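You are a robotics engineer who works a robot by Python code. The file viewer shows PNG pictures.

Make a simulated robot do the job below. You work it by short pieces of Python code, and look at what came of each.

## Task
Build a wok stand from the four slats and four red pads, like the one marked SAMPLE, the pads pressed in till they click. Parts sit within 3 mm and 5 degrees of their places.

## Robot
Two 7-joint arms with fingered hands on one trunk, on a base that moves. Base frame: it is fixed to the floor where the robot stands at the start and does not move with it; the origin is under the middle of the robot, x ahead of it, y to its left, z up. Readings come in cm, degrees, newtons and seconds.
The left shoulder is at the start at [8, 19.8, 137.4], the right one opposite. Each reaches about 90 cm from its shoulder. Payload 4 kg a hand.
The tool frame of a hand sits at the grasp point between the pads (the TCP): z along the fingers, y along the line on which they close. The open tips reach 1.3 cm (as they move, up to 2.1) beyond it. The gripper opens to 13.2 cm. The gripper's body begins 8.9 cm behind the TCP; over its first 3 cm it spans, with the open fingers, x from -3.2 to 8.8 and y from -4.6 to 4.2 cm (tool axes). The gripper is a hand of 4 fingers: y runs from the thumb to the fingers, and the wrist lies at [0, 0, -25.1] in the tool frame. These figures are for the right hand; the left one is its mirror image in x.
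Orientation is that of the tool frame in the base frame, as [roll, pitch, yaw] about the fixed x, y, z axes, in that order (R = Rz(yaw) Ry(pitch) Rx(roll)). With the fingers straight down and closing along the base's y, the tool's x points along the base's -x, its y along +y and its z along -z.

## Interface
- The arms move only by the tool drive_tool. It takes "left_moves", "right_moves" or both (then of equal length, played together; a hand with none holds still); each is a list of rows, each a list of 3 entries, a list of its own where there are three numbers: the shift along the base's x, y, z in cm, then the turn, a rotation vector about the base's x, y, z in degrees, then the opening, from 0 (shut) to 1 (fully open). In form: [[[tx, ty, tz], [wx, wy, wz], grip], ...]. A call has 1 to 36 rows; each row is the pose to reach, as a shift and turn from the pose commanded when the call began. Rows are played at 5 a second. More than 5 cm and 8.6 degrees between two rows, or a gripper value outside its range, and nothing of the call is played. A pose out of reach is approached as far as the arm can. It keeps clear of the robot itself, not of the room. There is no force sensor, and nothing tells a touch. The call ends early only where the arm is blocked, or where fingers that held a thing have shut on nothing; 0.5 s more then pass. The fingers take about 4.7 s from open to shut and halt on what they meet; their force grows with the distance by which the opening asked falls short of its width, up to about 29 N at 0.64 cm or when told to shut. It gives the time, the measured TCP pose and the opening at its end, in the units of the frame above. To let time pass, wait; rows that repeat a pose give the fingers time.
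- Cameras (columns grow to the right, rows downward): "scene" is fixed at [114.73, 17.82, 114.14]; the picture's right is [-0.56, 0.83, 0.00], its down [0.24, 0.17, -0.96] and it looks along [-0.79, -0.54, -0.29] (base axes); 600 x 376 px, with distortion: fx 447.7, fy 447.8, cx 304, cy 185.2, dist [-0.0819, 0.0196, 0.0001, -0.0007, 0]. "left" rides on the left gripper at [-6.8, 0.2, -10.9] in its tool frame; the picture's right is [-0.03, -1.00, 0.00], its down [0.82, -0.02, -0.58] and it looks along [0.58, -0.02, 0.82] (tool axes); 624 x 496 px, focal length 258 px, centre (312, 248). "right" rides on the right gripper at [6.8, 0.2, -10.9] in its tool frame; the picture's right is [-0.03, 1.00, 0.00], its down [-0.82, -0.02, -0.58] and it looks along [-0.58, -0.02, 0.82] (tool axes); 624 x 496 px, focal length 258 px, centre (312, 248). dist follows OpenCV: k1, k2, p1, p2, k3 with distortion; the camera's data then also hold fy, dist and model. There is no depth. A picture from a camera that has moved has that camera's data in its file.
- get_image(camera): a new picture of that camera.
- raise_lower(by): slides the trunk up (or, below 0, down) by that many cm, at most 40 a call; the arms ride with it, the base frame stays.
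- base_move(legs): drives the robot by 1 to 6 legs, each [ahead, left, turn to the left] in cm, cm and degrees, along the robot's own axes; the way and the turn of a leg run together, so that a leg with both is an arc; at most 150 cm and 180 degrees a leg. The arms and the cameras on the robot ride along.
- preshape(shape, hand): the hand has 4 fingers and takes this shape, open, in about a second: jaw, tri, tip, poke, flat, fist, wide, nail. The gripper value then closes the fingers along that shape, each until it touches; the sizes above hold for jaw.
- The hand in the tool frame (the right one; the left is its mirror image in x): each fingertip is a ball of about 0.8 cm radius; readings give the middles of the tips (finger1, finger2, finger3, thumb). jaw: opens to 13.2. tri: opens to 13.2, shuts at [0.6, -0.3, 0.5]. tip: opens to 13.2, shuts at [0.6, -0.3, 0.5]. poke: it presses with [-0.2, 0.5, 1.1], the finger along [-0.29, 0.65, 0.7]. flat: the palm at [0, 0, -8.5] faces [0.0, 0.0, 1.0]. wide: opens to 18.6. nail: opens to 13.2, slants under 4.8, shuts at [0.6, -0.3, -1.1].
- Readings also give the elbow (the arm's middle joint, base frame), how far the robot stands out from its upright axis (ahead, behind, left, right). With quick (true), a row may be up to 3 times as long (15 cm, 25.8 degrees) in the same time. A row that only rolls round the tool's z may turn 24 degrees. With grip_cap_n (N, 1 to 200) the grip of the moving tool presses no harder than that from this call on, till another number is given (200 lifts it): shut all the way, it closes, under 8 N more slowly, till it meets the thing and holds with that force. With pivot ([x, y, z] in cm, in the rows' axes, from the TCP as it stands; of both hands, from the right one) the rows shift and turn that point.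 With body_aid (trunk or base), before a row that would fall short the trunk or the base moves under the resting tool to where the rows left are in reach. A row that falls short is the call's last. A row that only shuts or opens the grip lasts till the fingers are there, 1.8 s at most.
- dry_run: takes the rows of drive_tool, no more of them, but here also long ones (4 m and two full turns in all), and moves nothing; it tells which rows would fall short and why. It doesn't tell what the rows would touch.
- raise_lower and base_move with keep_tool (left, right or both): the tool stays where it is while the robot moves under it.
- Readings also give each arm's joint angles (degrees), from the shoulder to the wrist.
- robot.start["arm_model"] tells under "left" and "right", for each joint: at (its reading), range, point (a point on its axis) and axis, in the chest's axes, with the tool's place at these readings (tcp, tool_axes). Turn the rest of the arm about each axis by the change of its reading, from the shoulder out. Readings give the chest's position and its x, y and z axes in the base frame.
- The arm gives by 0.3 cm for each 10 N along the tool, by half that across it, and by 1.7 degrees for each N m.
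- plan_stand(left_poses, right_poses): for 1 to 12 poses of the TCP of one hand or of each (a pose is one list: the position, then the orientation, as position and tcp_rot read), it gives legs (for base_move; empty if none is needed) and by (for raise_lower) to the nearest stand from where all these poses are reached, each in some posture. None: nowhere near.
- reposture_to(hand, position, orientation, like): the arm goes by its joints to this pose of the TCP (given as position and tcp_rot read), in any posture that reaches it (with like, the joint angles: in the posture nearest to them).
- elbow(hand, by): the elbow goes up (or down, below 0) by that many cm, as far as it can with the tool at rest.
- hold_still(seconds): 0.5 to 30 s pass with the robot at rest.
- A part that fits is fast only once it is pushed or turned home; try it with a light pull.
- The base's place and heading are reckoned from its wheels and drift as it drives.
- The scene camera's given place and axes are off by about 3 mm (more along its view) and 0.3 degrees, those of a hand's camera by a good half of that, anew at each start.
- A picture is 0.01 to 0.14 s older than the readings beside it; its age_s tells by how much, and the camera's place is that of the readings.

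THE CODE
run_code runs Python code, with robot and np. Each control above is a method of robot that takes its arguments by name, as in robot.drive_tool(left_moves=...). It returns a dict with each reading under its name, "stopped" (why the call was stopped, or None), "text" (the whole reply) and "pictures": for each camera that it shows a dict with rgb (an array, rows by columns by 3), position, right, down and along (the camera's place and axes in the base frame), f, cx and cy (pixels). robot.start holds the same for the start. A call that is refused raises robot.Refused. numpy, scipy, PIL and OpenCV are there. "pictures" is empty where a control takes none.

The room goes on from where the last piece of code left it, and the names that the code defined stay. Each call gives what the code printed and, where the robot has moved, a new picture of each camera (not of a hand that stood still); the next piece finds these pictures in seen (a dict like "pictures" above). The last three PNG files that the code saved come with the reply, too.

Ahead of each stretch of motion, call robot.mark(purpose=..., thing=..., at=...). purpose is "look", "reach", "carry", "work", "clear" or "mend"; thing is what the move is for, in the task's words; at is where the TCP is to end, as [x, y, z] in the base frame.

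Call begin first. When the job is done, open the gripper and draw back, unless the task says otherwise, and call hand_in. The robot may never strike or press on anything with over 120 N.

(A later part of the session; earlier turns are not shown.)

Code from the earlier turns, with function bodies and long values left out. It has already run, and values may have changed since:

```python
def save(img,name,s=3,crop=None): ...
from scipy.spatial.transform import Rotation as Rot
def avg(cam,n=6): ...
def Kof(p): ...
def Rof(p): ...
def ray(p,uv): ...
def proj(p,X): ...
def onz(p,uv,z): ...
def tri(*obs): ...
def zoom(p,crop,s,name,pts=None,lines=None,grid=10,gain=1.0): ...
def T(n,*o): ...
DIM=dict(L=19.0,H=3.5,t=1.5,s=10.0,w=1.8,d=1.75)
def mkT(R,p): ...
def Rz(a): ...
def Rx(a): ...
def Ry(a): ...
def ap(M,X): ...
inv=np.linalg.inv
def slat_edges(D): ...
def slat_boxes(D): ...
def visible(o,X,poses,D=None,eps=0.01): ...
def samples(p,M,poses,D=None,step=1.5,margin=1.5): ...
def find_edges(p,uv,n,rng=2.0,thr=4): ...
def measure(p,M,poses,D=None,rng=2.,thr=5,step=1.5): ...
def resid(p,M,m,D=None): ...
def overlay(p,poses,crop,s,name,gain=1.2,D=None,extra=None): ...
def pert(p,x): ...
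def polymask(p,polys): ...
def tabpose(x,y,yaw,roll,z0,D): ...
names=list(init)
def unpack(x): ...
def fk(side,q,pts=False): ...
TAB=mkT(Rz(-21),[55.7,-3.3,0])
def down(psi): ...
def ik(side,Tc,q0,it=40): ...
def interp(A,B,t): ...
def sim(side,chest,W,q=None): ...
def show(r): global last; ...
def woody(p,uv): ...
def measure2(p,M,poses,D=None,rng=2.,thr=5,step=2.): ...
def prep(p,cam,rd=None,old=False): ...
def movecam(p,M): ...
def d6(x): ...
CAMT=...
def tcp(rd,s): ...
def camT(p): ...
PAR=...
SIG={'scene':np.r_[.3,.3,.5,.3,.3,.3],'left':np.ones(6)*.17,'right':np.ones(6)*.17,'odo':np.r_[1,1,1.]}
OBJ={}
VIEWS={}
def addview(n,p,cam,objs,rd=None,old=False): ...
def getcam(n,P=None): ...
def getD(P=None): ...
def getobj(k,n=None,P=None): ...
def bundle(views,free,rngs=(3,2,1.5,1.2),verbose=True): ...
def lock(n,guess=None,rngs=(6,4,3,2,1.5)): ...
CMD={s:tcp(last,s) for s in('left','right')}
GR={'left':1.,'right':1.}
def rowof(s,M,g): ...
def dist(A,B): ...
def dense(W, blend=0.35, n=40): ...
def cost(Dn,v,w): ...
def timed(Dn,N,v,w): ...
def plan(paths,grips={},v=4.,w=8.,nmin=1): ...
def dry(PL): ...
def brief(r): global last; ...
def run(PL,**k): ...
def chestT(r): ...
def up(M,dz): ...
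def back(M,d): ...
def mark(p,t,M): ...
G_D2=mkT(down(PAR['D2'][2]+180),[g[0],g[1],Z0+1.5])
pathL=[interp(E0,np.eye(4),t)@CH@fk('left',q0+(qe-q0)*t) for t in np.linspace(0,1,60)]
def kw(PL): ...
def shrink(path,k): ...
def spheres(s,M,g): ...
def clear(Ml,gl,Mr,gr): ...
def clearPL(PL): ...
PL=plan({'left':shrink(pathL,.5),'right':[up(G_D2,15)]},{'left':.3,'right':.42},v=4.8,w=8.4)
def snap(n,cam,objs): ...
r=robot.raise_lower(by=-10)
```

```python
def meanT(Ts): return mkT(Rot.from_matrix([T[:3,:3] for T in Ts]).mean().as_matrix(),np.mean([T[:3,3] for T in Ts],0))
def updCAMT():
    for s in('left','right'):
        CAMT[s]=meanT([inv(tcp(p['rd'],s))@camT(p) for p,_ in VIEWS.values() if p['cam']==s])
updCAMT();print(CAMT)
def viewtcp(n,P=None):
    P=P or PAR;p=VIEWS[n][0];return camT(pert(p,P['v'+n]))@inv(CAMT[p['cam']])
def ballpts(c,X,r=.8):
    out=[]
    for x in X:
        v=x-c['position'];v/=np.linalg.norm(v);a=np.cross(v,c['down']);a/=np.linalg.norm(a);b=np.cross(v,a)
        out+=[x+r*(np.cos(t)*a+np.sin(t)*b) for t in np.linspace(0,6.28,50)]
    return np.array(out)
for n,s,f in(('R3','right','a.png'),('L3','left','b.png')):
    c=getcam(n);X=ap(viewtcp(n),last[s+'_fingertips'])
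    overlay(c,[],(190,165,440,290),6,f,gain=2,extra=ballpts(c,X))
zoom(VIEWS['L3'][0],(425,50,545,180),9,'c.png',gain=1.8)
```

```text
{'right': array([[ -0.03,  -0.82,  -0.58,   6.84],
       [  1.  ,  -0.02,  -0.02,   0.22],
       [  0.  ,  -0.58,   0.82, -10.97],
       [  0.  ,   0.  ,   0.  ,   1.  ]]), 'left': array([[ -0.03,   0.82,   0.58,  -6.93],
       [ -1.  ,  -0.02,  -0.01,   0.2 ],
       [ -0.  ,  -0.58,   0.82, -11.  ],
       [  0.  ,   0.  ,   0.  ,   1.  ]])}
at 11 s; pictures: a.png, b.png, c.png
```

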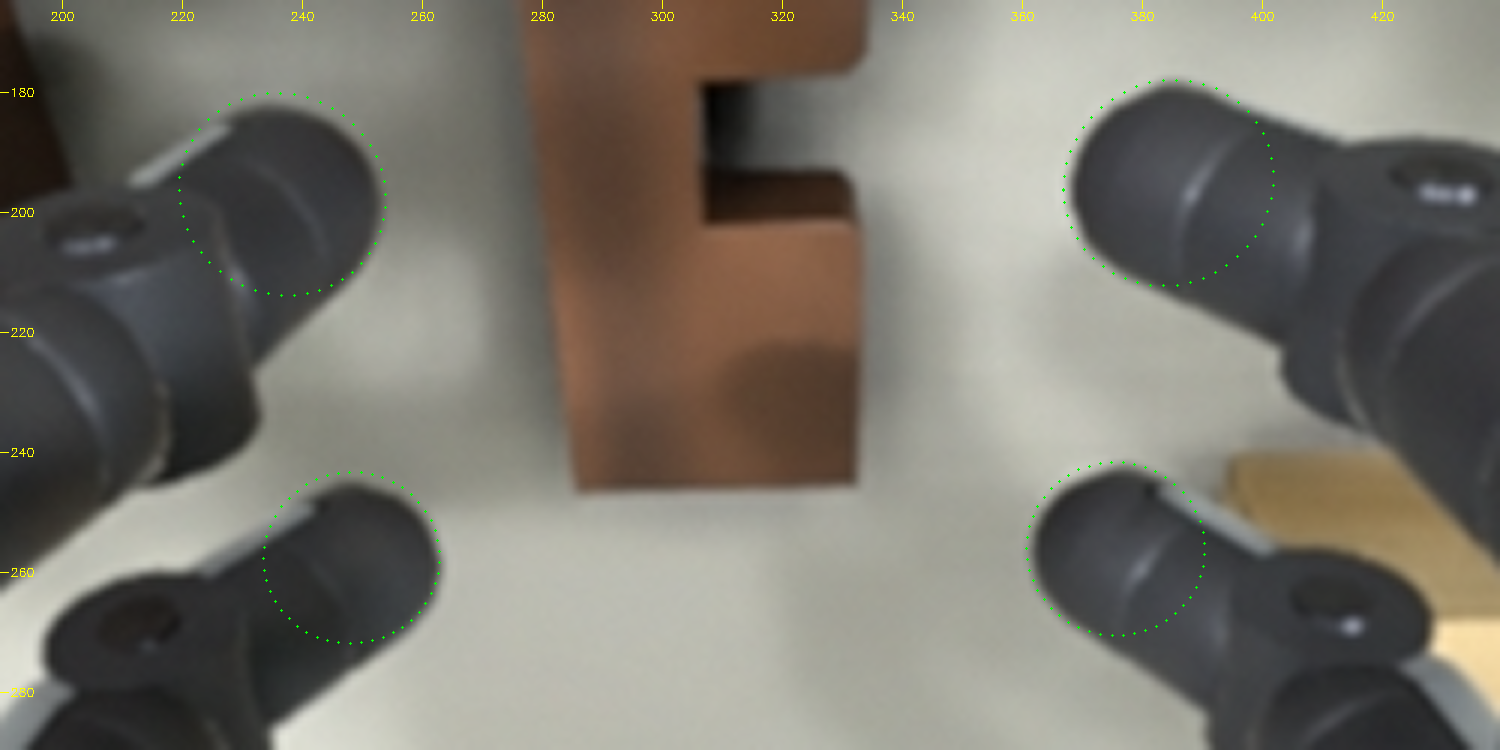

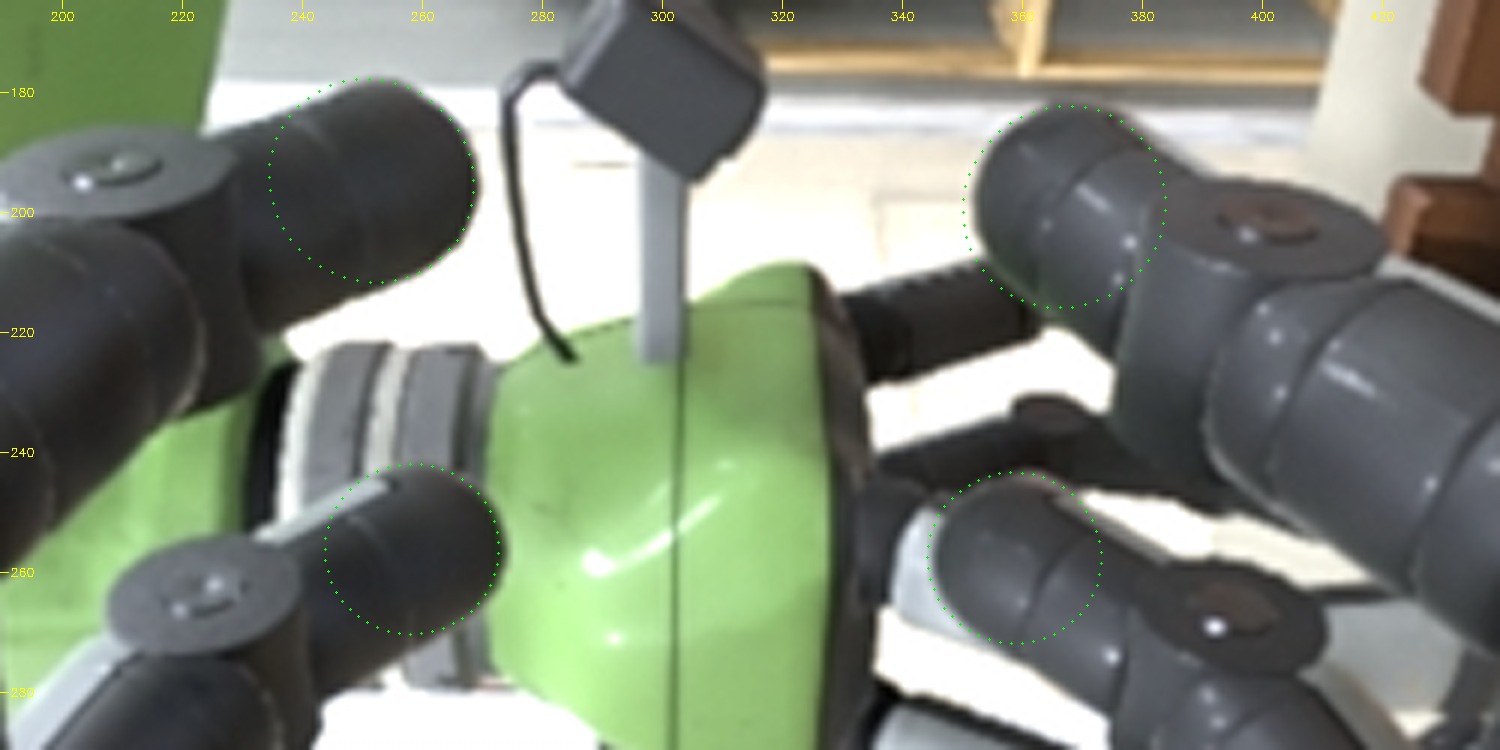

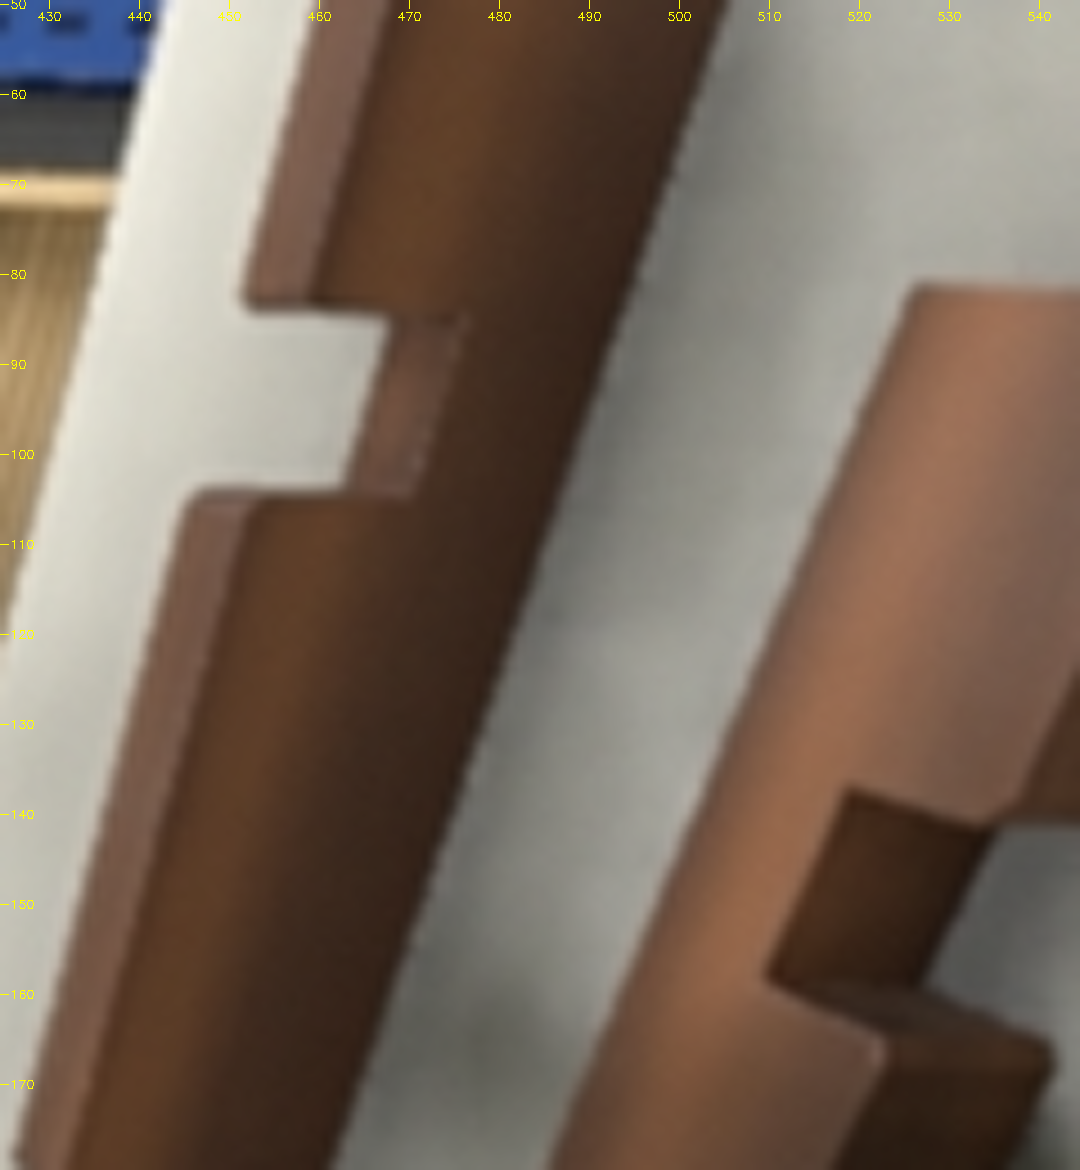

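```python
Z0=PAR['z0'][0]
CMD['right']=viewtcp('R3');CMD['left']=viewtcp('L3')
g=ap(getobj('D2'),[5.15,0,0]);G_D2=mkT(down(PAR['D2'][2]+180),[g[0],g[1],Z0+1.48])
mark('reach','the flat dark slat',G_D2)
PL=plan({'right':[G_D2]},v=1.8)
PL['right']+=[(G_D2,0.)]
r=run(PL,grip_cap_n=16)
```

```text
t 14.7 stopped None chest z 127.32
left tab [ 14.84 -34.75  95.33] err [-0.15  0.06  0.05] [-0.09 -0.04  0.05] open 3.89 q [15.1, 16.3, -9.6, 90.8, -137.1, 133.0, 48.7] tips [[-1.82, 2.82, 0.63], [1.87, 2.83, 0.62], [1.75, -2.81, 0.53], [-1.78, -2.74, 0.56]]
right tab [ 23.17 -45.17  78.82] err [ 0.03 -0.13 -0.01] [0.1  0.28 0.64] open 2.81 q [-17.2, 14.4, 35.3, 49.2, 137.4, 122.8, 63.1] tips [[1.74, 2.6, 0.44], [-1.8, 2.65, 0.57], [-1.8, -2.02, 0.55], [1.74, -2.04, 0.54]]
at 15 s; pictures: scene, right
```

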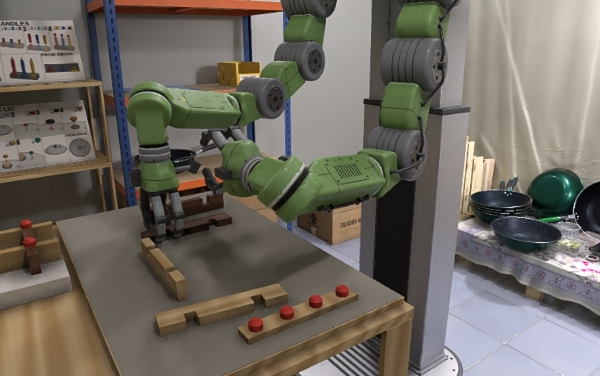

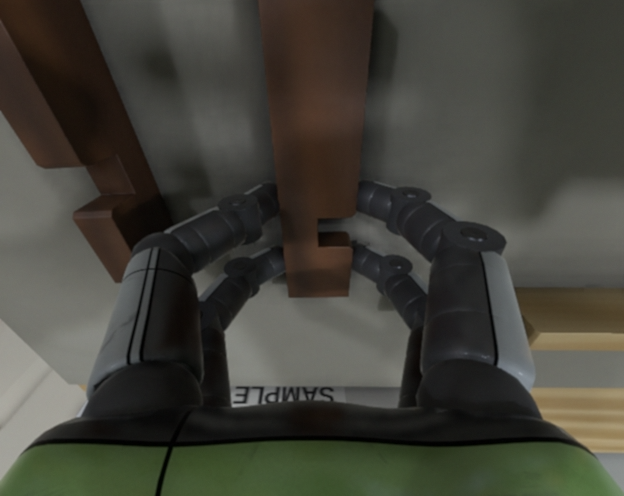

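```python
def newfree(k,M,sig=(.5,.5,.5,5,5,5)):
    OBJ[k]=('free',M.copy());PAR[k]=np.zeros(6);SIG[k]=np.array(sig,float)
def desc(M):
    M=inv(TAB)@M;return M[:3,3].round(3).tolist(),Rot.from_matrix(M[:3,:3]).as_euler('xyz',degrees=True).round(2).tolist()
newfree('D2a',getobj('D2'))
ob=['D1','D2a','L1','L2']
snap('R4','right',ob);snap('L4','left',ob);snap('S4','scene',ob)
bundle(['R4','L4','S4'],['D2a'],rngs=(7,5,4,3,2,1.5,1.2))
print(desc(getobj('D2')),desc(getobj('D2a')))
overlay(getcam('R4'),[getobj(k) for k in ob],(190,120,440,320),5,'a.png',gain=2)
overlay(getcam('L4'),[getobj(k) for k in ob],(400,20,624,260),4,'b.png',gain=1.6)
overlay(getcam('S4'),[getobj(k) for k in ob],(125,180,245,270),10,'c.png',gain=1.6)
```

```text
D2a [-0.001, -0.013, 0.275, -1.126, -0.223, 0.008] +- [0.01 0.01 0.01 0.16 0.04 0.05]
vR4 [0.196, -0.123, 0.101, -0.065, -0.011, 0.07] +- [0.01 0.01 0.01 0.04 0.03 0.02]
vL4 [0.017, -0.079, 0.054, 0.11, -0.019, -0.073] +- [0.02 0.02 0.02 0.03 0.03 0.03]
n 2494 med 0.07460974612452469
([17.941, -45.148, 78.135], [-90.0, 0.0, 0.96]) ([17.936, -44.874, 78.148], [-91.13, 0.01, 1.19])
at 15 s; pictures: a.png, b.png, c.png
```

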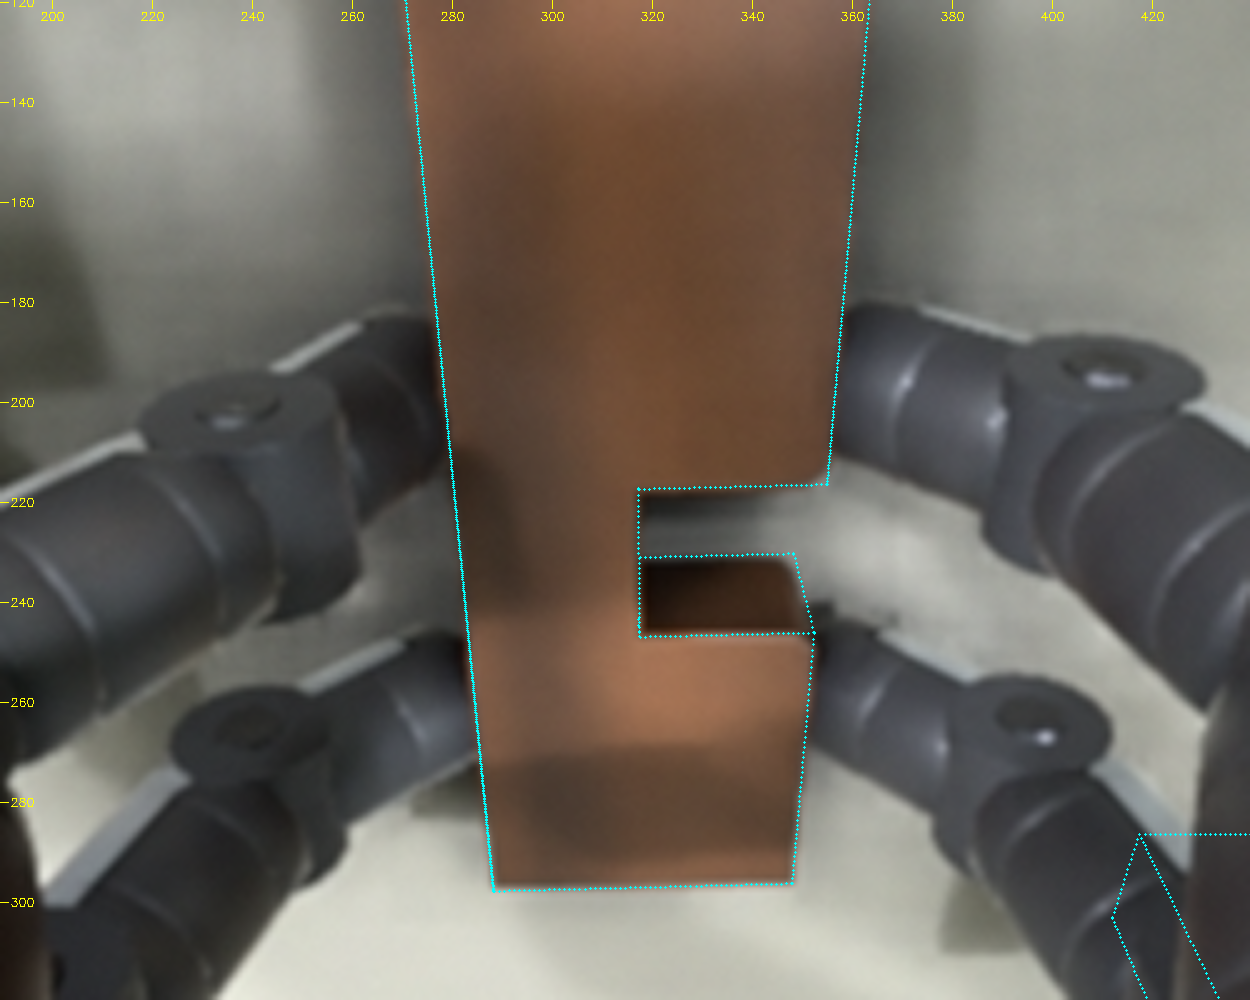

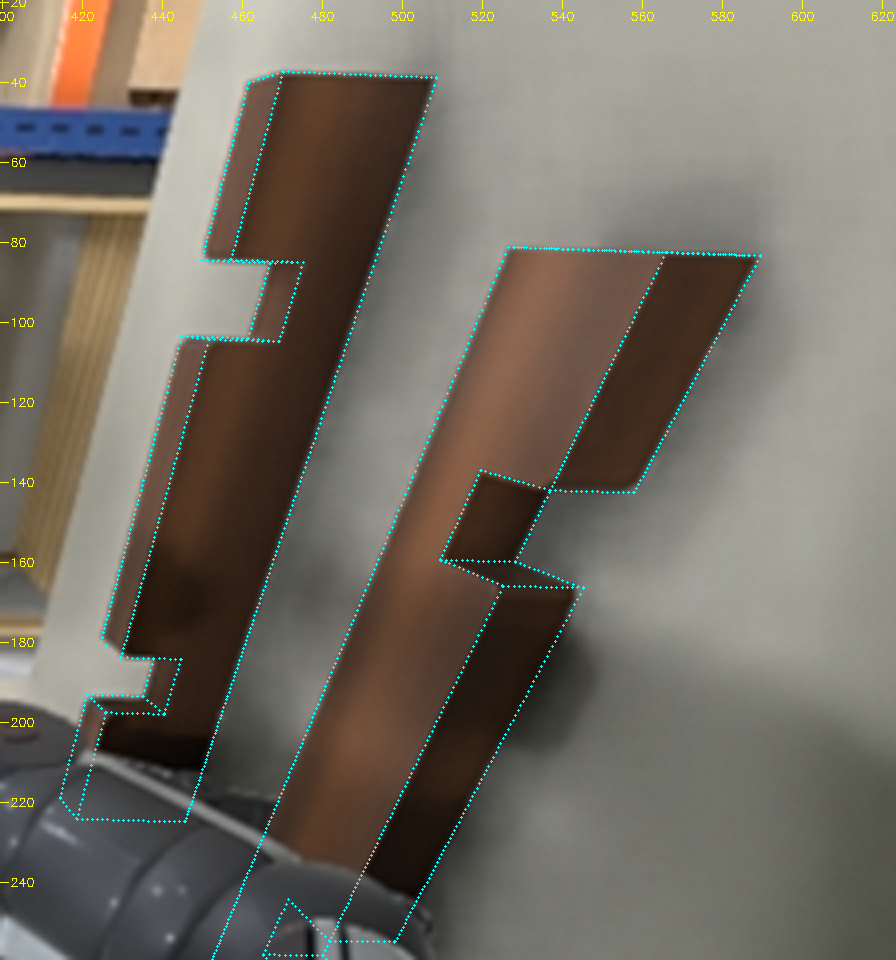

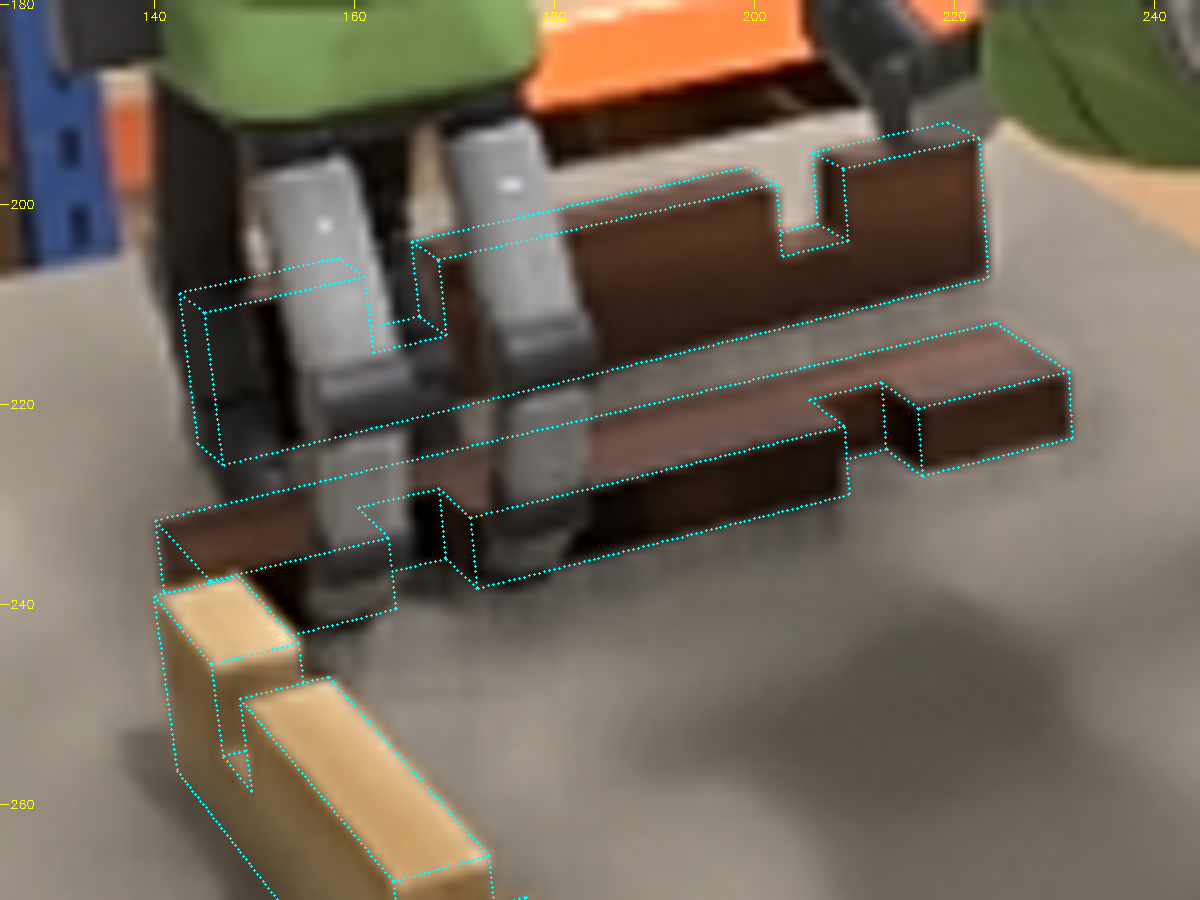

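```python
inR=inv(CMD['right'])@getobj('D2a')
HO=TAB@mkT(Rx(-90),[15.8,-44,94.5])
# left tool in slat frame: x along slat x, z into the slat from the notched edge
GL=mkT(np.diag([1,-1,-1.]),[-1.0,0,DIM['H']/2-.9])
Rt=HO@inv(inR);Lt=HO@GL
print(desc(Lt),desc(CMD['left']),desc(Rt))
def spheres(s,M,g):
    h=g*6.6+.8;S=[];kn=min(4.2+.45*h,6.5)
    for x in(-1.8,1.8):
        for sg in(-1,1):
            for t in np.linspace(0,1,7): S+=[[x,sg*(h*(1-t)+kn*t),.5-4.4*t,.85+.2*t],[x,sg*(kn*(1-t)+2.6*t),-3.9-5*t,1.05]]
    S+=[[0,0,-12.5,4.6],[0,0,-15,3.8],[0,0,-19,4],[0,0,-25,6],[0,0,-28,6],[(7.4 if s=='right' else -7.4),0,-11.8,2.2]]
    S=np.array(S);return ap(M,S[:,:3]),S[:,3]
PL=plan({'right':[up(CMD['right'],4),Rt],'left':[back(Lt,5.5)]},v=3.5)
clearPL(PL);print(clear(Lt,.3,Rt,.27));d=dry(PL)
if 'every row is in reach' in d['text']:
    mark('carry','the dark slat, to the other hand',Rt);r=run(PL)
    newfree('D2b',HO);ob=['D1','D2b','L1','L2']
    snap('R5','right',ob);snap('L5','left',ob);snap('S5','scene',ob)
    for n in VIEWS:
        if 'v'+n in SIG: SIG['v'+n]=np.r_[.09,.09,.09,.1,.1,.1]
    bundle(['R5','L5','S5'],['D2b'],rngs=(7,5,4,3,2,1.5,1.2));print(desc(getobj('D2b')))
    overlay(getcam('L5'),[getobj(k) for k in ob],(180,0,624,400),2.5,'a.png',gain=1.5)
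    overlay(getcam('R5'),[getobj(k) for k in ob],(100,0,624,400),2.5,'b.png',gain=1.5)
```

```text
([14.8, -43.127, 94.5], [90.0, 0.0, 0.0]) ([15.004, -34.754, 95.284], [90.17, -0.03, -0.05]) ([20.95, -44.308, 95.174], [178.87, 0.01, 179.78])
clear [6.1 6.  4.2 2.9 2.1 1.5 1.7]
0.48215774569728387
7 rows: every row is in reach
left fingertips at the last pose, as now bent (base frame): [[54.1, -43.6, 97.2], [57.4, -44.9, 97.2], [57.4, -44.9, 91.6], [54.1, -43.5, 91.7]]
right fingertips at the last pose, as now bent (base frame): [[58.7, -49.1, 94.7], [62.0, -50.4, 94.7], [60.4, -54.7, 94.6], [57.0, -53.4, 94.6]]
t 16.5 stopped None chest z 127.4
left tab [ 14.7  -37.59  94.57] err [-0.08  0.07  0.07] [ 0.06 -0.13  0.  ] open 3.89 q [11.2, 15.0, -9.9, 91.3, -133.6, 126.5, 51.6] tips [[-1.82, 2.82, 0.63], [1.87, 2.83, 0.62], [1.75, -2.81, 0.53], [-1.78, -2.74, 0.56]]
right tab [ 20.92 -44.34  95.08] err [-0.04 -0.02 -0.09] [0.18 0.26 0.22] open 2.81 q [-18.2, 5.6, 72.2, 37.2, 116.8, 153.1, 44.3] tips [[1.74, 2.6, 0.44], [-1.8, 2.65, 0.57], [-1.8, -2.02, 0.55], [1.74, -2.04, 0.54]]
D2b [0.047, 0.091, 0.007, 0.705, 0.483, -0.499] +- [0.01 0.01 0.01 0.17 0.04 0.04]
vR5 [0.068, -0.158, 0.031, -0.108, -0.037, 0.054] +- [0.02 0.02 0.01 0.04 0.03 0.02]
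vL5 [-0.051, -0.019, 0.033, 0.055, -0.003, -0.065] +- [0.02 0.03 0.02 0.05 0.04 0.03]
n 2333 med 0.07620132598035445
([15.847, -43.993, 94.409], [-89.29, -0.5, -0.49])
at 17 s; pictures: scene, right, left, a.png, b.png
```

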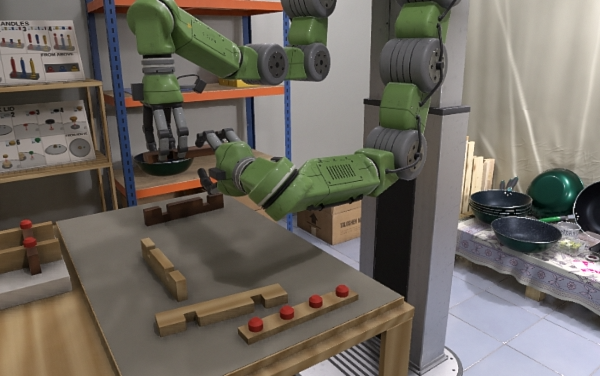

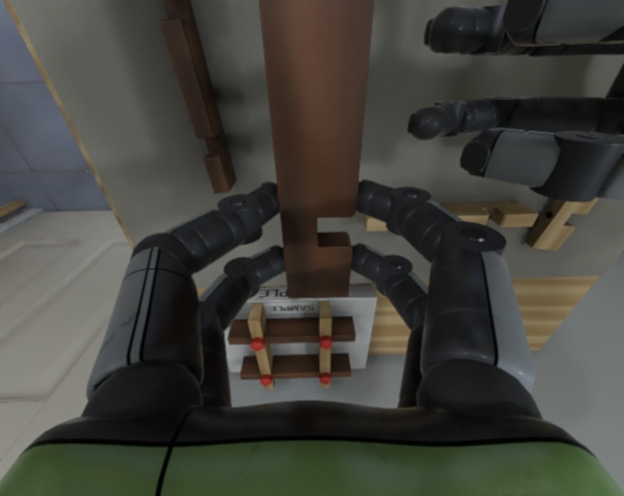

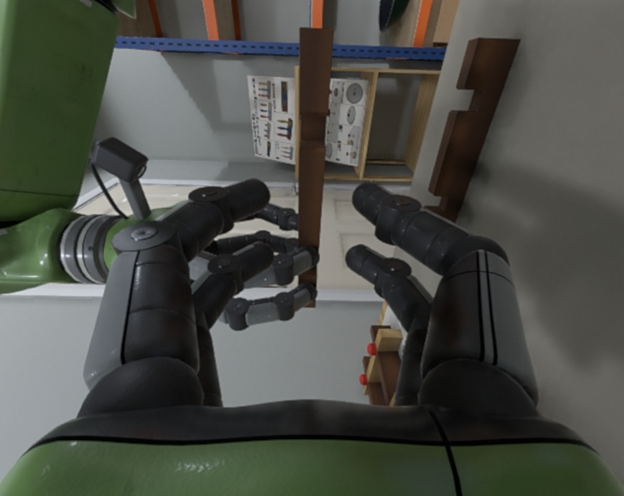

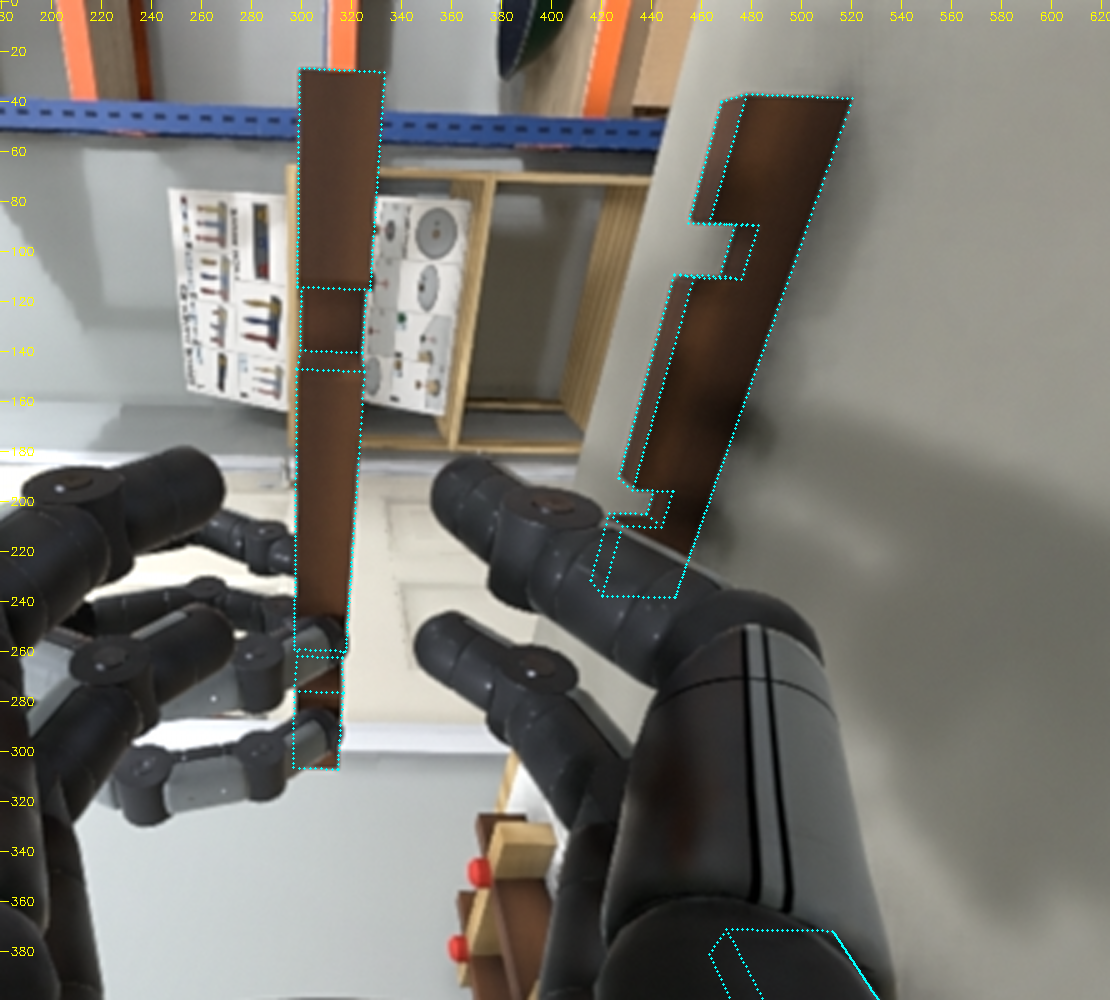

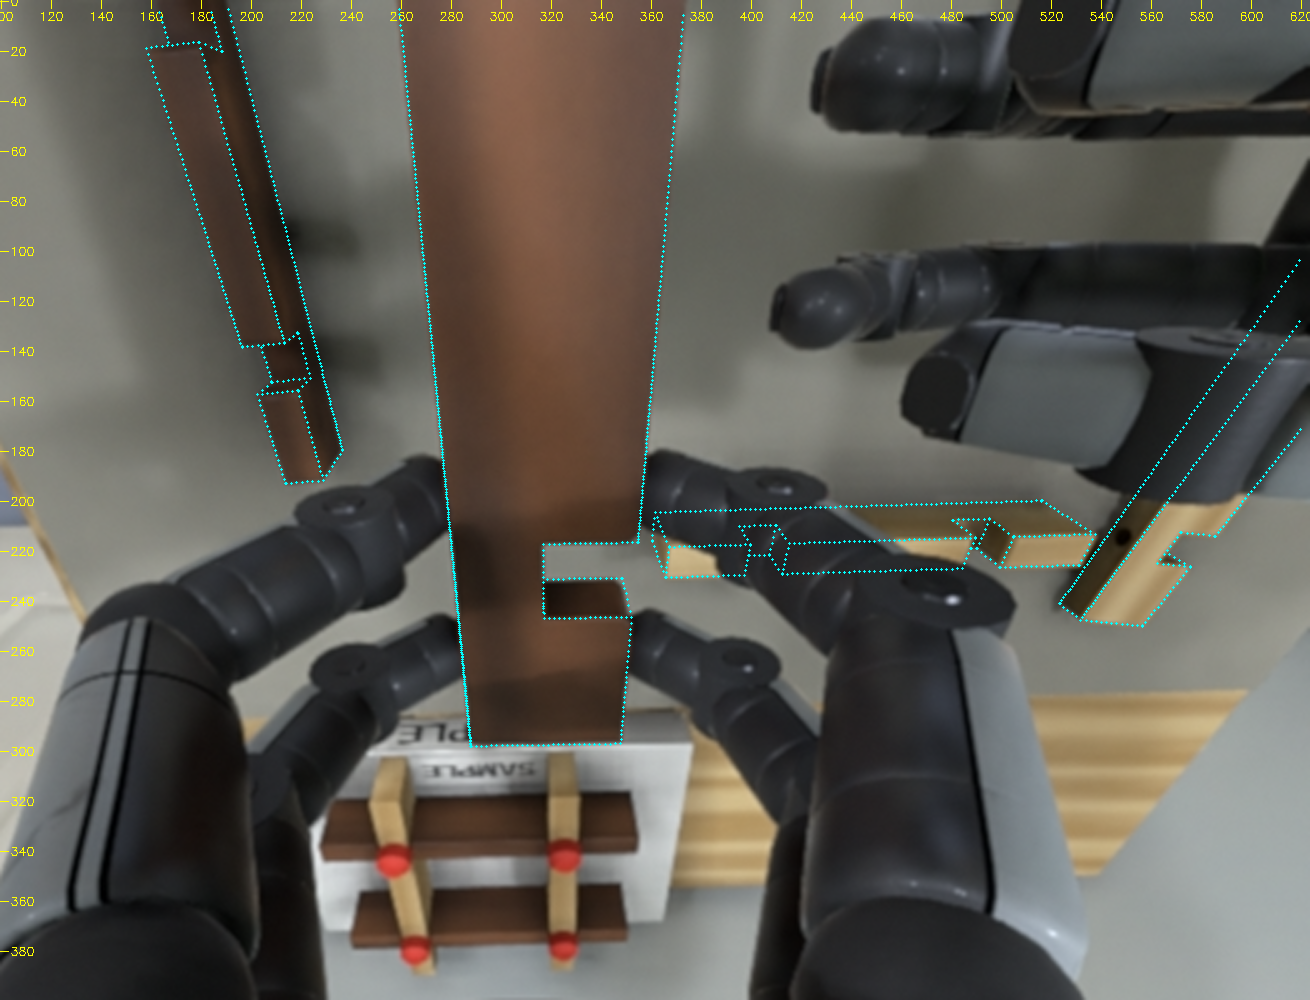

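```python
CMD['right']=viewtcp('R5');CMD['left']=viewtcp('L5')
GL=mkT(np.diag([1,-1,-1.]),[-1.0,0.1,DIM['H']/2-.9])
Lt=getobj('D2b')@GL
PL=plan({'left':[Lt]},{'left':.24},v=2.2);PL['left']+=[(Lt,0.)]
clearPL(PL)
mark('reach','the dark slat in the right hand',Lt)
r=run(PL,grip_cap_n=16)
newfree('D2c',getobj('D2b'));ob=['D1','D2c','L1','L2']
snap('R6','right',ob);snap('L6','left',ob);snap('S6','scene',ob)
bundle(['R6','L6','S6'],['D2c'],rngs=(7,5,4,3,2,1.5,1.2));print(desc(getobj('D2c')))
def rel(A,B): M=inv(A)@B;return M[:3,3].round(3).tolist(),Rot.from_matrix(M[:3,:3]).as_euler('xyz',degrees=True).round(2).tolist()
print(rel(viewtcp('L6'),getobj('D2c')))
```

```text
clear [1.4 0.9 0.6 0.5 0.5 0.5]
t 20.1 stopped None chest z 127.4
left tab [ 14.81 -43.15  94.3 ] err [-0.06 -0.02 -0.01] [-0.12  0.26  0.08] open 1.0 q [3.4, 13.6, -9.2, 92.2, -128.2, 114.9, 58.1] tips [[-1.86, 1.45, 0.5], [1.8, 1.4, 0.49], [1.85, -1.22, 0.53], [-1.78, -1.17, 0.49]]
right tab [ 20.92 -44.32  95.03] err [-0.05  0.01 -0.05] [0.09 0.16 0.08] open 2.79 q [-18.2, 5.6, 72.1, 37.3, 116.8, 153.0, 44.4] tips [[1.74, 2.6, 0.44], [-1.8, 2.65, 0.57], [-1.8, -2.02, 0.55], [1.74, -2.04, 0.54]]
D2c [0.009, 0.096, -0.001, 0.371, -0.033, -0.246] +- [0.01 0.01 0.01 0.12 0.04 0.03]
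vR6 [0.05, -0.133, 0.046, 0.019, -0.019, 0.022] +- [0.01 0.01 0.01 0.03 0.02 0.01]
vL6 [-0.006, 0.002, 0.0, 0.141, 0.074, -0.069] +- [0.01 0.01 0.01 0.03 0.03 0.03]
n 2341 med 0.07509223554061698
([15.857, -43.993, 94.312], [-88.92, -0.74, -0.46])
([0.95, 0.075, 0.87], [-179.45, -0.08, 0.55])
at 20 s; pictures: scene, left
```

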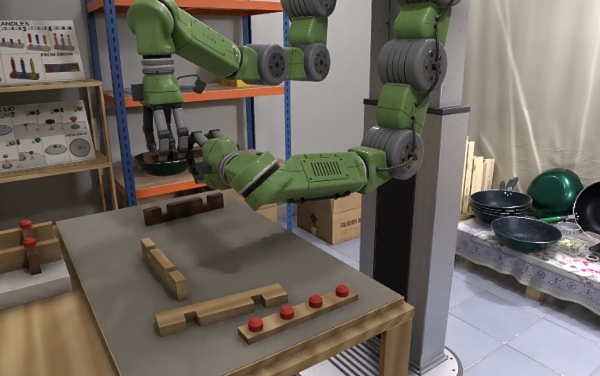

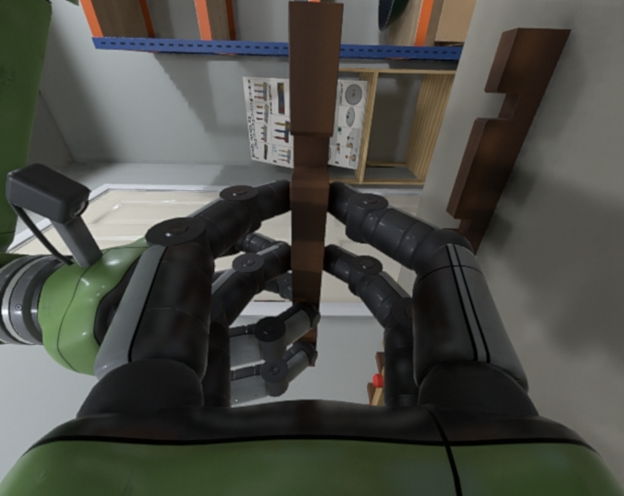

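```python
CMD['right']=viewtcp('R6');CMD['left']=viewtcp('L6');CH=chestT(last)
inL=inv(CMD['left'])@getobj('D2c')
D2goal=getobj('D1')@mkT(np.eye(3),[0,DIM['s'],0])
Lhov=up(D2goal,1.2)@inv(inL);print(desc(Lhov))
from scipy.spatial.transform import RotationSpline
from scipy.interpolate import CubicSpline
def spl(W,n=60,ts=None):
    if ts is None:
        ts=cost(W,4.5,8.4)
    rs=RotationSpline(ts,Rot.from_matrix([M[:3,:3] for M in W]));ps=CubicSpline(ts,[M[:3,3] for M in W],bc_type='natural')
    return [mkT(rs(t).as_matrix(),ps(t)) for t in np.linspace(0,ts[-1],n)]
def aim(R0,az,el):
    z=TAB[:3,:3]@np.array([np.cos(np.radians(el))*np.cos(np.radians(az)),np.cos(np.radians(el))*np.sin(np.radians(az)),np.sin(np.radians(el))])
    c=np.cross(R0[:,2],z);return Rot.from_rotvec(c/np.linalg.norm(c)*np.arctan2(np.linalg.norm(c),R0[:,2]@z)).as_matrix()@R0
def swing(A,B,mids):
    # mids: (azimuth, elevation, tab position); twist spread evenly
    Rs=[A[:3,:3]]
    for az,el,_ in mids: Rs.append(aim(Rs[-1],az,el))
    zb=inv(TAB)[:3,:3]@B[:3,2];Rs.append(aim(Rs[-1],np.degrees(np.arctan2(zb[1],zb[0])),np.degrees(np.arcsin(zb[2]))))
    tw=np.degrees(Rot.from_matrix(Rs[-1].T@B[:3,:3]).as_rotvec()[2])
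    c=np.r_[0,np.cumsum([Rot.from_matrix(a.T@b).magnitude() for a,b in zip(Rs[:-1],Rs[1:])])];c/=c[-1]
    ps=[A[:3,3]]+[ap(TAB,m[2]) for m in mids]+[B[:3,3]]
    return spl([mkT(R@Rz(tw*t),p) for R,t,p in zip(Rs,c,ps)])
print('forearm',-(inv(TAB)@CH)[:3,:3]@fk('left',last['left_joint angles'],True)[2][4])
res={}
for el in(-30,-15,0,15):
  for ov in(0,15):
    path=swing(CMD['left'],Lhov,[(-25,el,[23,-40,97+el/5]),(ov-8,el-22,[23,-37,93+el/6])])
    PL=plan({'left':path},v=4.6,w=8.4);n=len(PL['left'])
    PL['left'].append((CMD['left'],0.))
    try: t=robot.dry_run(**kw(PL))['text'].split('\n')[0][:170]
    except robot.Refused as e: t=str(e)
    res[el,ov]=path;print(el,ov,n,t)
```

```text
([13.442, -44.053, 81.188], [179.45, -0.08, 3.92])
forearm [0.99 0.06 0.11]
-30 0 19 left hand would fall short: row 10, 11, 12, 13, 14, 15, 16, 17, 18, 19, 20 (row 10: joint 3, 5 at its end (1 is at the shoulder); short by 1.2 cm and 8.0 degrees; another
-30 15 20 left hand would fall short: row 10, 11, 12, 13, 14, 15, 16, 17, 18, 19, 20, 21 (row 10: joint 3, 5 at its end (1 is at the shoulder); short by 1.0 cm and 8.0 degrees; ano
-15 0 22 left hand would fall short: row 11, 12, 13, 14, 15, 16, 17, 18, 19, 20, 21, 22, 23 (row 11: joint 3, 5 at its end (1 is at the shoulder); short by 0.9 cm and 6.0 degrees;
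-15 15 23 left hand would fall short: row 11, 12, 13, 14, 15, 16, 17, 18, 19, 20, 21, 22, 23, 24 (row 11: joint 3, 5 at its end (1 is at the shoulder); short by 0.8 cm and 9.0 degr
0 0 24 left hand would fall short: row 22, 23, 24, 25 (row 22: the arm would meet the other arm; short by 2.1 cm and 8.0 degrees; another posture of the arm reaches the last pos
0 15 26 left hand would fall short: row 23, 24, 25, 26, 27 (row 23: the arm would meet the other arm; short by 2.0 cm and 8.0 degrees; another posture of the arm reaches the last
15 0 26 left hand would fall short: row 17, 18, 19, 20, 21, 22, 23, 24, 25, 26, 27 (row 17: joint 3, 7 at its end (1 is at the shoulder); short by 1.6 cm and 12.0 degrees; anothe
15 15 28 left hand would fall short: row 18, 19, 20, 21, 22, 23, 24, 25, 26, 27, 28, 29 (row 18: joint 3, 7 at its end (1 is at the shoulder); short by 0.6 cm and 5.0 degrees; ano
at 20 s; pictures: scene
```

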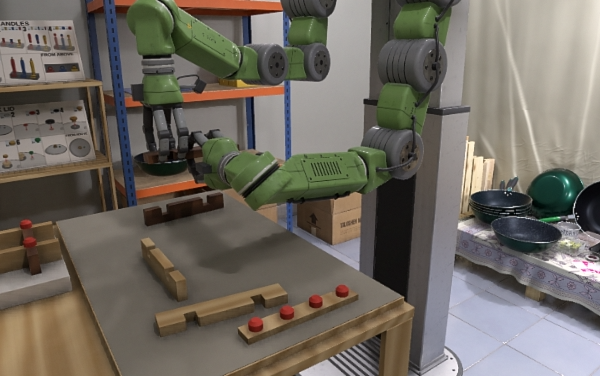

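```python
Rwait=TAB@mkT(down(180),[14,-64,97])
mark('clear','the dark slat',Rwait)
GR['right']=.36
PL=plan({'right':[up(CMD['right'],4.5),Rwait]},{'right':.3},v=4)
PL['right']=[(CMD['right'],.36)]+[(M,.36 if i<3 else .3) for i,(M,g) in enumerate(PL['right'])]
for M,g in PL['right']: print(desc(M)[0],g)
clearPL(PL)
r=run(PL)
newfree('D2d',getobj('D2c'));ob=['D1','D2d','L1','L2']
snap('R7','right',ob);snap('L7','left',ob);snap('S7','scene',ob)
bundle(['R7','L7','S7'],['D2d'],rngs=(7,5,4,3,2,1.5,1.2));print(desc(getobj('D2d')))
print(rel(viewtcp('L7'),getobj('D2d')))
```

```text
[20.976, -44.304, 95.032] 0.36
[20.976, -44.304, 96.166] 0.36
[20.904, -44.508, 98.881] 0.36
[19.774, -47.7, 99.095] 0.36
[18.593, -51.034, 98.667] 0.3
[17.412, -54.368, 98.238] 0.3
[16.231, -57.702, 97.81] 0.3
[15.05, -61.036, 97.381] 0.3
[14.306, -63.136, 97.111] 0.3
[14.0, -64.0, 97.0] 0.3
clear [ 0.4  0.5  0.8  1.8  3.9  6.5  9.1 11.6 13.4 14.1]
t 22.9 stopped None chest z 127.4
left tab [ 14.88 -43.15  94.11] err [-0.04 -0.02 -0.13] [0.1  0.06 0.17] open 1.0 q [3.4, 13.7, -9.2, 92.0, -128.2, 114.9, 58.1] tips [[-1.86, 1.45, 0.5], [1.8, 1.4, 0.49], [1.85, -1.22, 0.53], [-1.78, -1.17, 0.49]]
right tab [ 16.82 -56.7   98.08] err [5.25 5.81 1.08] [ 0.37 -0.14  0.  ] open 3.85 q [-4.2, -15.3, 96.6, 36.5, 108.2, 161.7, 22.3] tips [[1.8, 2.81, 0.5], [-1.83, 2.79, 0.49], [-1.73, -2.7, 0.58], [1.8, -2.84, 0.49]]
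D2d [0.012, 0.11, 0.075, 0.117, -0.145, 0.512] +- [0.01 0.01 0.01 0.11 0.05 0.03]
vR7 [-0.033, -0.036, -0.02, -0.099, 0.014, 0.04] +- [0.01 0.02 0.01 0.03 0.02 0.02]
vL7 [-0.02, 0.039, 0.036, 0.041, -0.043, -0.074] +- [0.01 0.01 0.01 0.03 0.03 0.02]
n 2150 med 0.08376322454909144
([15.872, -43.916, 94.204], [-88.81, -0.23, -0.3])
([0.949, 0.047, 0.895], [-179.3, -0.04, 0.12])
at 23 s; pictures: scene, right
```

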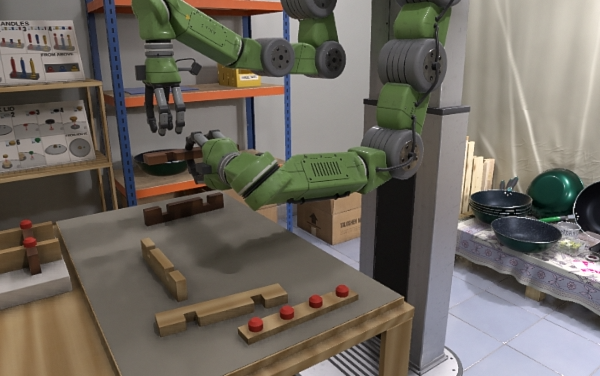

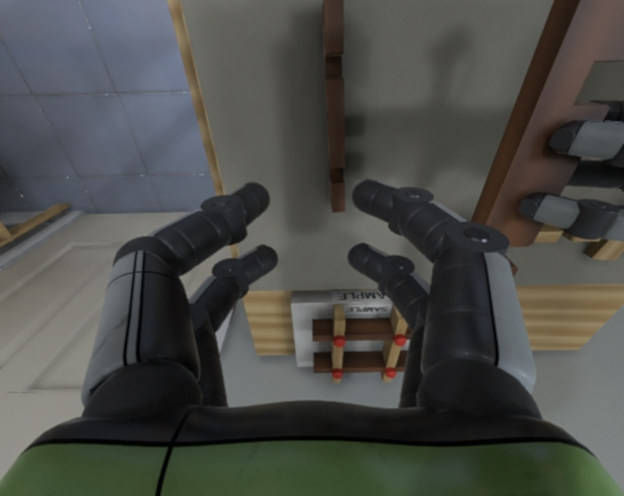

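```python
print(last['text'][:400])
CMD['right']=viewtcp('R7');CMD['left']=viewtcp('L7')
inL=inv(CMD['left'])@getobj('D2d');Lhov=up(D2goal,1.2)@inv(inL)
Rwait=TAB@mkT(down(180),[17,-66,92])
def tryp(PL):
    try: return robot.dry_run(**kw(PL))['text'].split('\n')[0][:200]
    except robot.Refused as e: return str(e)
for el in(-8,-4,0,4,8):
  for ov in(0,15):
    path=swing(CMD['left'],Lhov,[(-25,el,[23,-40,97+el/5]),(ov-8,el-22,[23,-37,93+el/6])])
    PL=plan({'left':path,'right':[Rwait]},v=4.6,w=8.4);n=len(PL['left'])
    PL['left'].append((CMD['left'],0.));PL['right'].append(PL['right'][-1])
    res[el,ov]=path;print(el,ov,n,tryp(PL))
```

```text
time: 22.9
left_position: [54.13, -48.92, 94.11]
left_tcp_rot: [90.6, -0.1, -21.2]
left_opening: 1.0
left_shape: jaw
left_fingertips: [[-1.86, 1.45, 0.5], [1.8, 1.4, 0.49], [1.85, -1.22, 0.53], [-1.78, -1.17, 0.49]]
left_joint angles: [3.4, 13.7, -9.2, 92.0, -128.2, 114.9, 58.1]
left_elbow: [33.92, -16.0, 94.47]
right_position: [51.08, -62.26, 98.08]
right_tcp_rot: [179.6, 0.0, 159.0]
right_openin
-8 0 23 left hand would fall short: row 11, 12, 13, 14, 15, 16, 17, 18, 19, 20, 21, 22, 23, 24 (row 11: joint 3 at its end (1 is at the shoulder); short by 0.8 cm and 5.0 degrees; another posture of the arm r
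-8 15 24 left hand would fall short: row 11, 12, 13, 14, 15, 16, 17, 18, 19, 20, 21, 22, 23, 24, 25 (row 11: joint 3 at its end (1 is at the shoulder); short by 0.9 cm and 8.0 degrees; another posture of the a
-4 0 23 every row is in reach
-4 15 25 every row is in reach
0 0 24 every row is in reach
0 15 26 every row is in reach
4 0 25 every row is in reach
4 15 26 every row is in reach
8 0 25 every row is in reach
8 15 27 every row is in reach
at 23 s; pictures: scene
```

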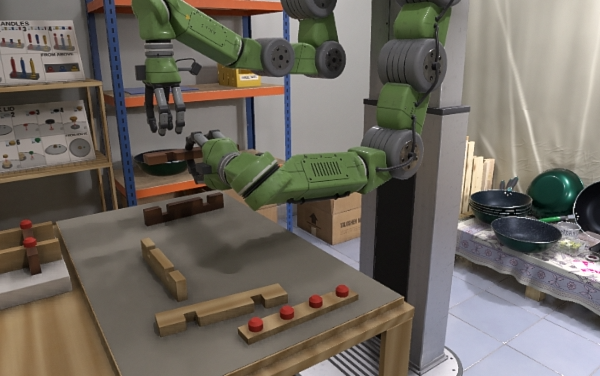

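```python
def slatpts():
    return np.array([[x,y,z] for x in np.linspace(-9.5,9.5,11) for y in(-.8,.8) for z in(-1.8,1.8)])
def boxdist(M,X):
    return np.linalg.norm(np.maximum(np.abs(ap(inv(M),X))-[9.5,.8,1.8],0),axis=1)
def sweep(PL,s,inH,obst):
    o='right' if s=='left' else 'left';O=PL.get(o,[(CMD[o],GR[o])]*len(PL[s]))
    for (M,g),(Mo,go) in zip(PL[s],O):
        X=ap(M@inH,slatpts());a,ra=spheres(o,Mo,go);b,rb=spheres(s,M,max(g,.12))
        print(np.round(desc(M)[0],1),'slat z %.1f'%(X[:,2].min()-Z0),'obst',[round(float(boxdist(B,X).min()),1) for B in obst],'other hand %.1f'%(boxdist(M@inH,a)-ra).min(),'hand z %.1f'%((b[:,2]-rb).min()-Z0))
Lhov=up(D2goal,.7)@inv(inL)
p1=swing(CMD['left'],up(Lhov,3),[(-25,2,[23,-40,97.5]),(-4,-20,[23,-37,94.5])])
path=p1+dense([p1[-1],Lhov],n=8)[1:]
PL=plan({'left':path},v=3.6,w=8.4);PR=plan({'right':[Rwait]},v=3)['right'];PL['right']=PR+[PR[-1]]*(len(PL['left'])-len(PR))
sweep(PL,'left',inL,[getobj('D1'),getobj('L1')]);clearPL(PL)
print(tryp({'left':PL['left']+[(CMD['left'],0.)],'right':PL['right']+[PR[-1]]}))
```

```text
[ 15.3 -43.   94.4] slat z 16.0 obst [14.7, 13.7] other hand 7.6 hand z 11.1
[ 16.2 -42.9  94.9] slat z 16.2 obst [14.4, 14.3] other hand 8.2 hand z 11.6
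[ 17.2 -42.7  95.6] slat z 16.3 obst [14.1, 15.4] other hand 9.1 hand z 12.2
[ 18.2 -42.6  96.2] slat z 16.4 obst [13.9, 16.4] other hand 10.0 hand z 12.6
[ 19.2 -42.4  96.7] slat z 16.5 obst [13.7, 17.1] other hand 10.2 hand z 12.9
[ 20.1 -42.1  97.2] slat z 16.5 obst [13.6, 17.5] other hand 10.2 hand z 12.6
[ 21.  -41.8  97.5] slat z 16.4 obst [13.6, 17.6] other hand 10.1 hand z 12.2
[ 21.8 -41.4  97.7] slat z 16.2 obst [13.4, 17.4] other hand 10.0 hand z 12.1
[ 22.5 -40.8  97.7] slat z 15.8 obst [13.2, 16.7] other hand 10.6 hand z 12.3
[ 23.  -40.   97.5] slat z 15.2 obst [12.8, 15.6] other hand 11.8 hand z 13.1
[ 23.3 -39.2  97.1] slat z 14.2 obst [12.4, 14.0] other hand 13.4 hand z 13.7
[ 23.4 -38.4  96.4] slat z 12.9 obst [12.1, 12.3] other hand 14.9 hand z 13.5
[ 23.3 -37.7  95.7] slat z 11.6 obst [12.1, 10.6] other hand 16.1 hand z 13.4
[ 23.1 -37.1  94.8] slat z 10.1 obst [11.9, 9.2] other hand 17.3 hand z 13.2
[ 22.7 -36.8  93.8] slat z 8.8 obst [11.7, 8.7] other hand 18.3 hand z 13.0
[ 22.  -36.9  92.7] slat z 7.5 obst [11.5, 8.9] other hand 19.0 hand z 12.2
[ 21.2 -37.3  91.5] slat z 6.5 obst [11.3, 9.4] other hand 19.4 hand z 11.2
[ 20.3 -37.9  90.4] slat z 5.7 obst [11.0, 9.5] other hand 19.6 hand z 10.3
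[ 19.3 -38.6  89.3] slat z 5.1 obst [10.6, 9.2] other hand 19.7 hand z 9.4
[ 18.2 -39.5  88.3] slat z 4.6 obst [10.3, 8.4] other hand 19.7 hand z 8.5
[ 17.1 -40.5  87.2] slat z 4.3 obst [9.9, 7.0] other hand 19.4 hand z 7.7
[ 16.  -41.6  86.1] slat z 4.0 obst [9.4, 5.2] other hand 19.1 hand z 6.8
[ 14.8 -42.8  84.9] slat z 3.8 obst [8.9, 4.6] other hand 18.6 hand z 5.9
[ 13.5 -44.   83.7] slat z 3.7 obst [8.4, 6.1] other hand 18.3 hand z 5.0
[ 13.4 -44.1  81.6] slat z 1.6 obst [8.4, 6.2] other hand 19.4 hand z 2.9
[ 13.4 -44.1  80.7] slat z 0.7 obst [8.4, 6.2] other hand 19.9 hand z 2.0
clear [ 8.7  9.3 10.8 12.9 14.3 15.  15.3 15.7 16.3 16.9 17.1 17.  17.  17.2
 17.1 16.8 16.4 16.  15.5 14.8 14.1 13.5 12.9 11.1 11.2 11.3]
every row is in reach
at 23 s; pictures: scene
```

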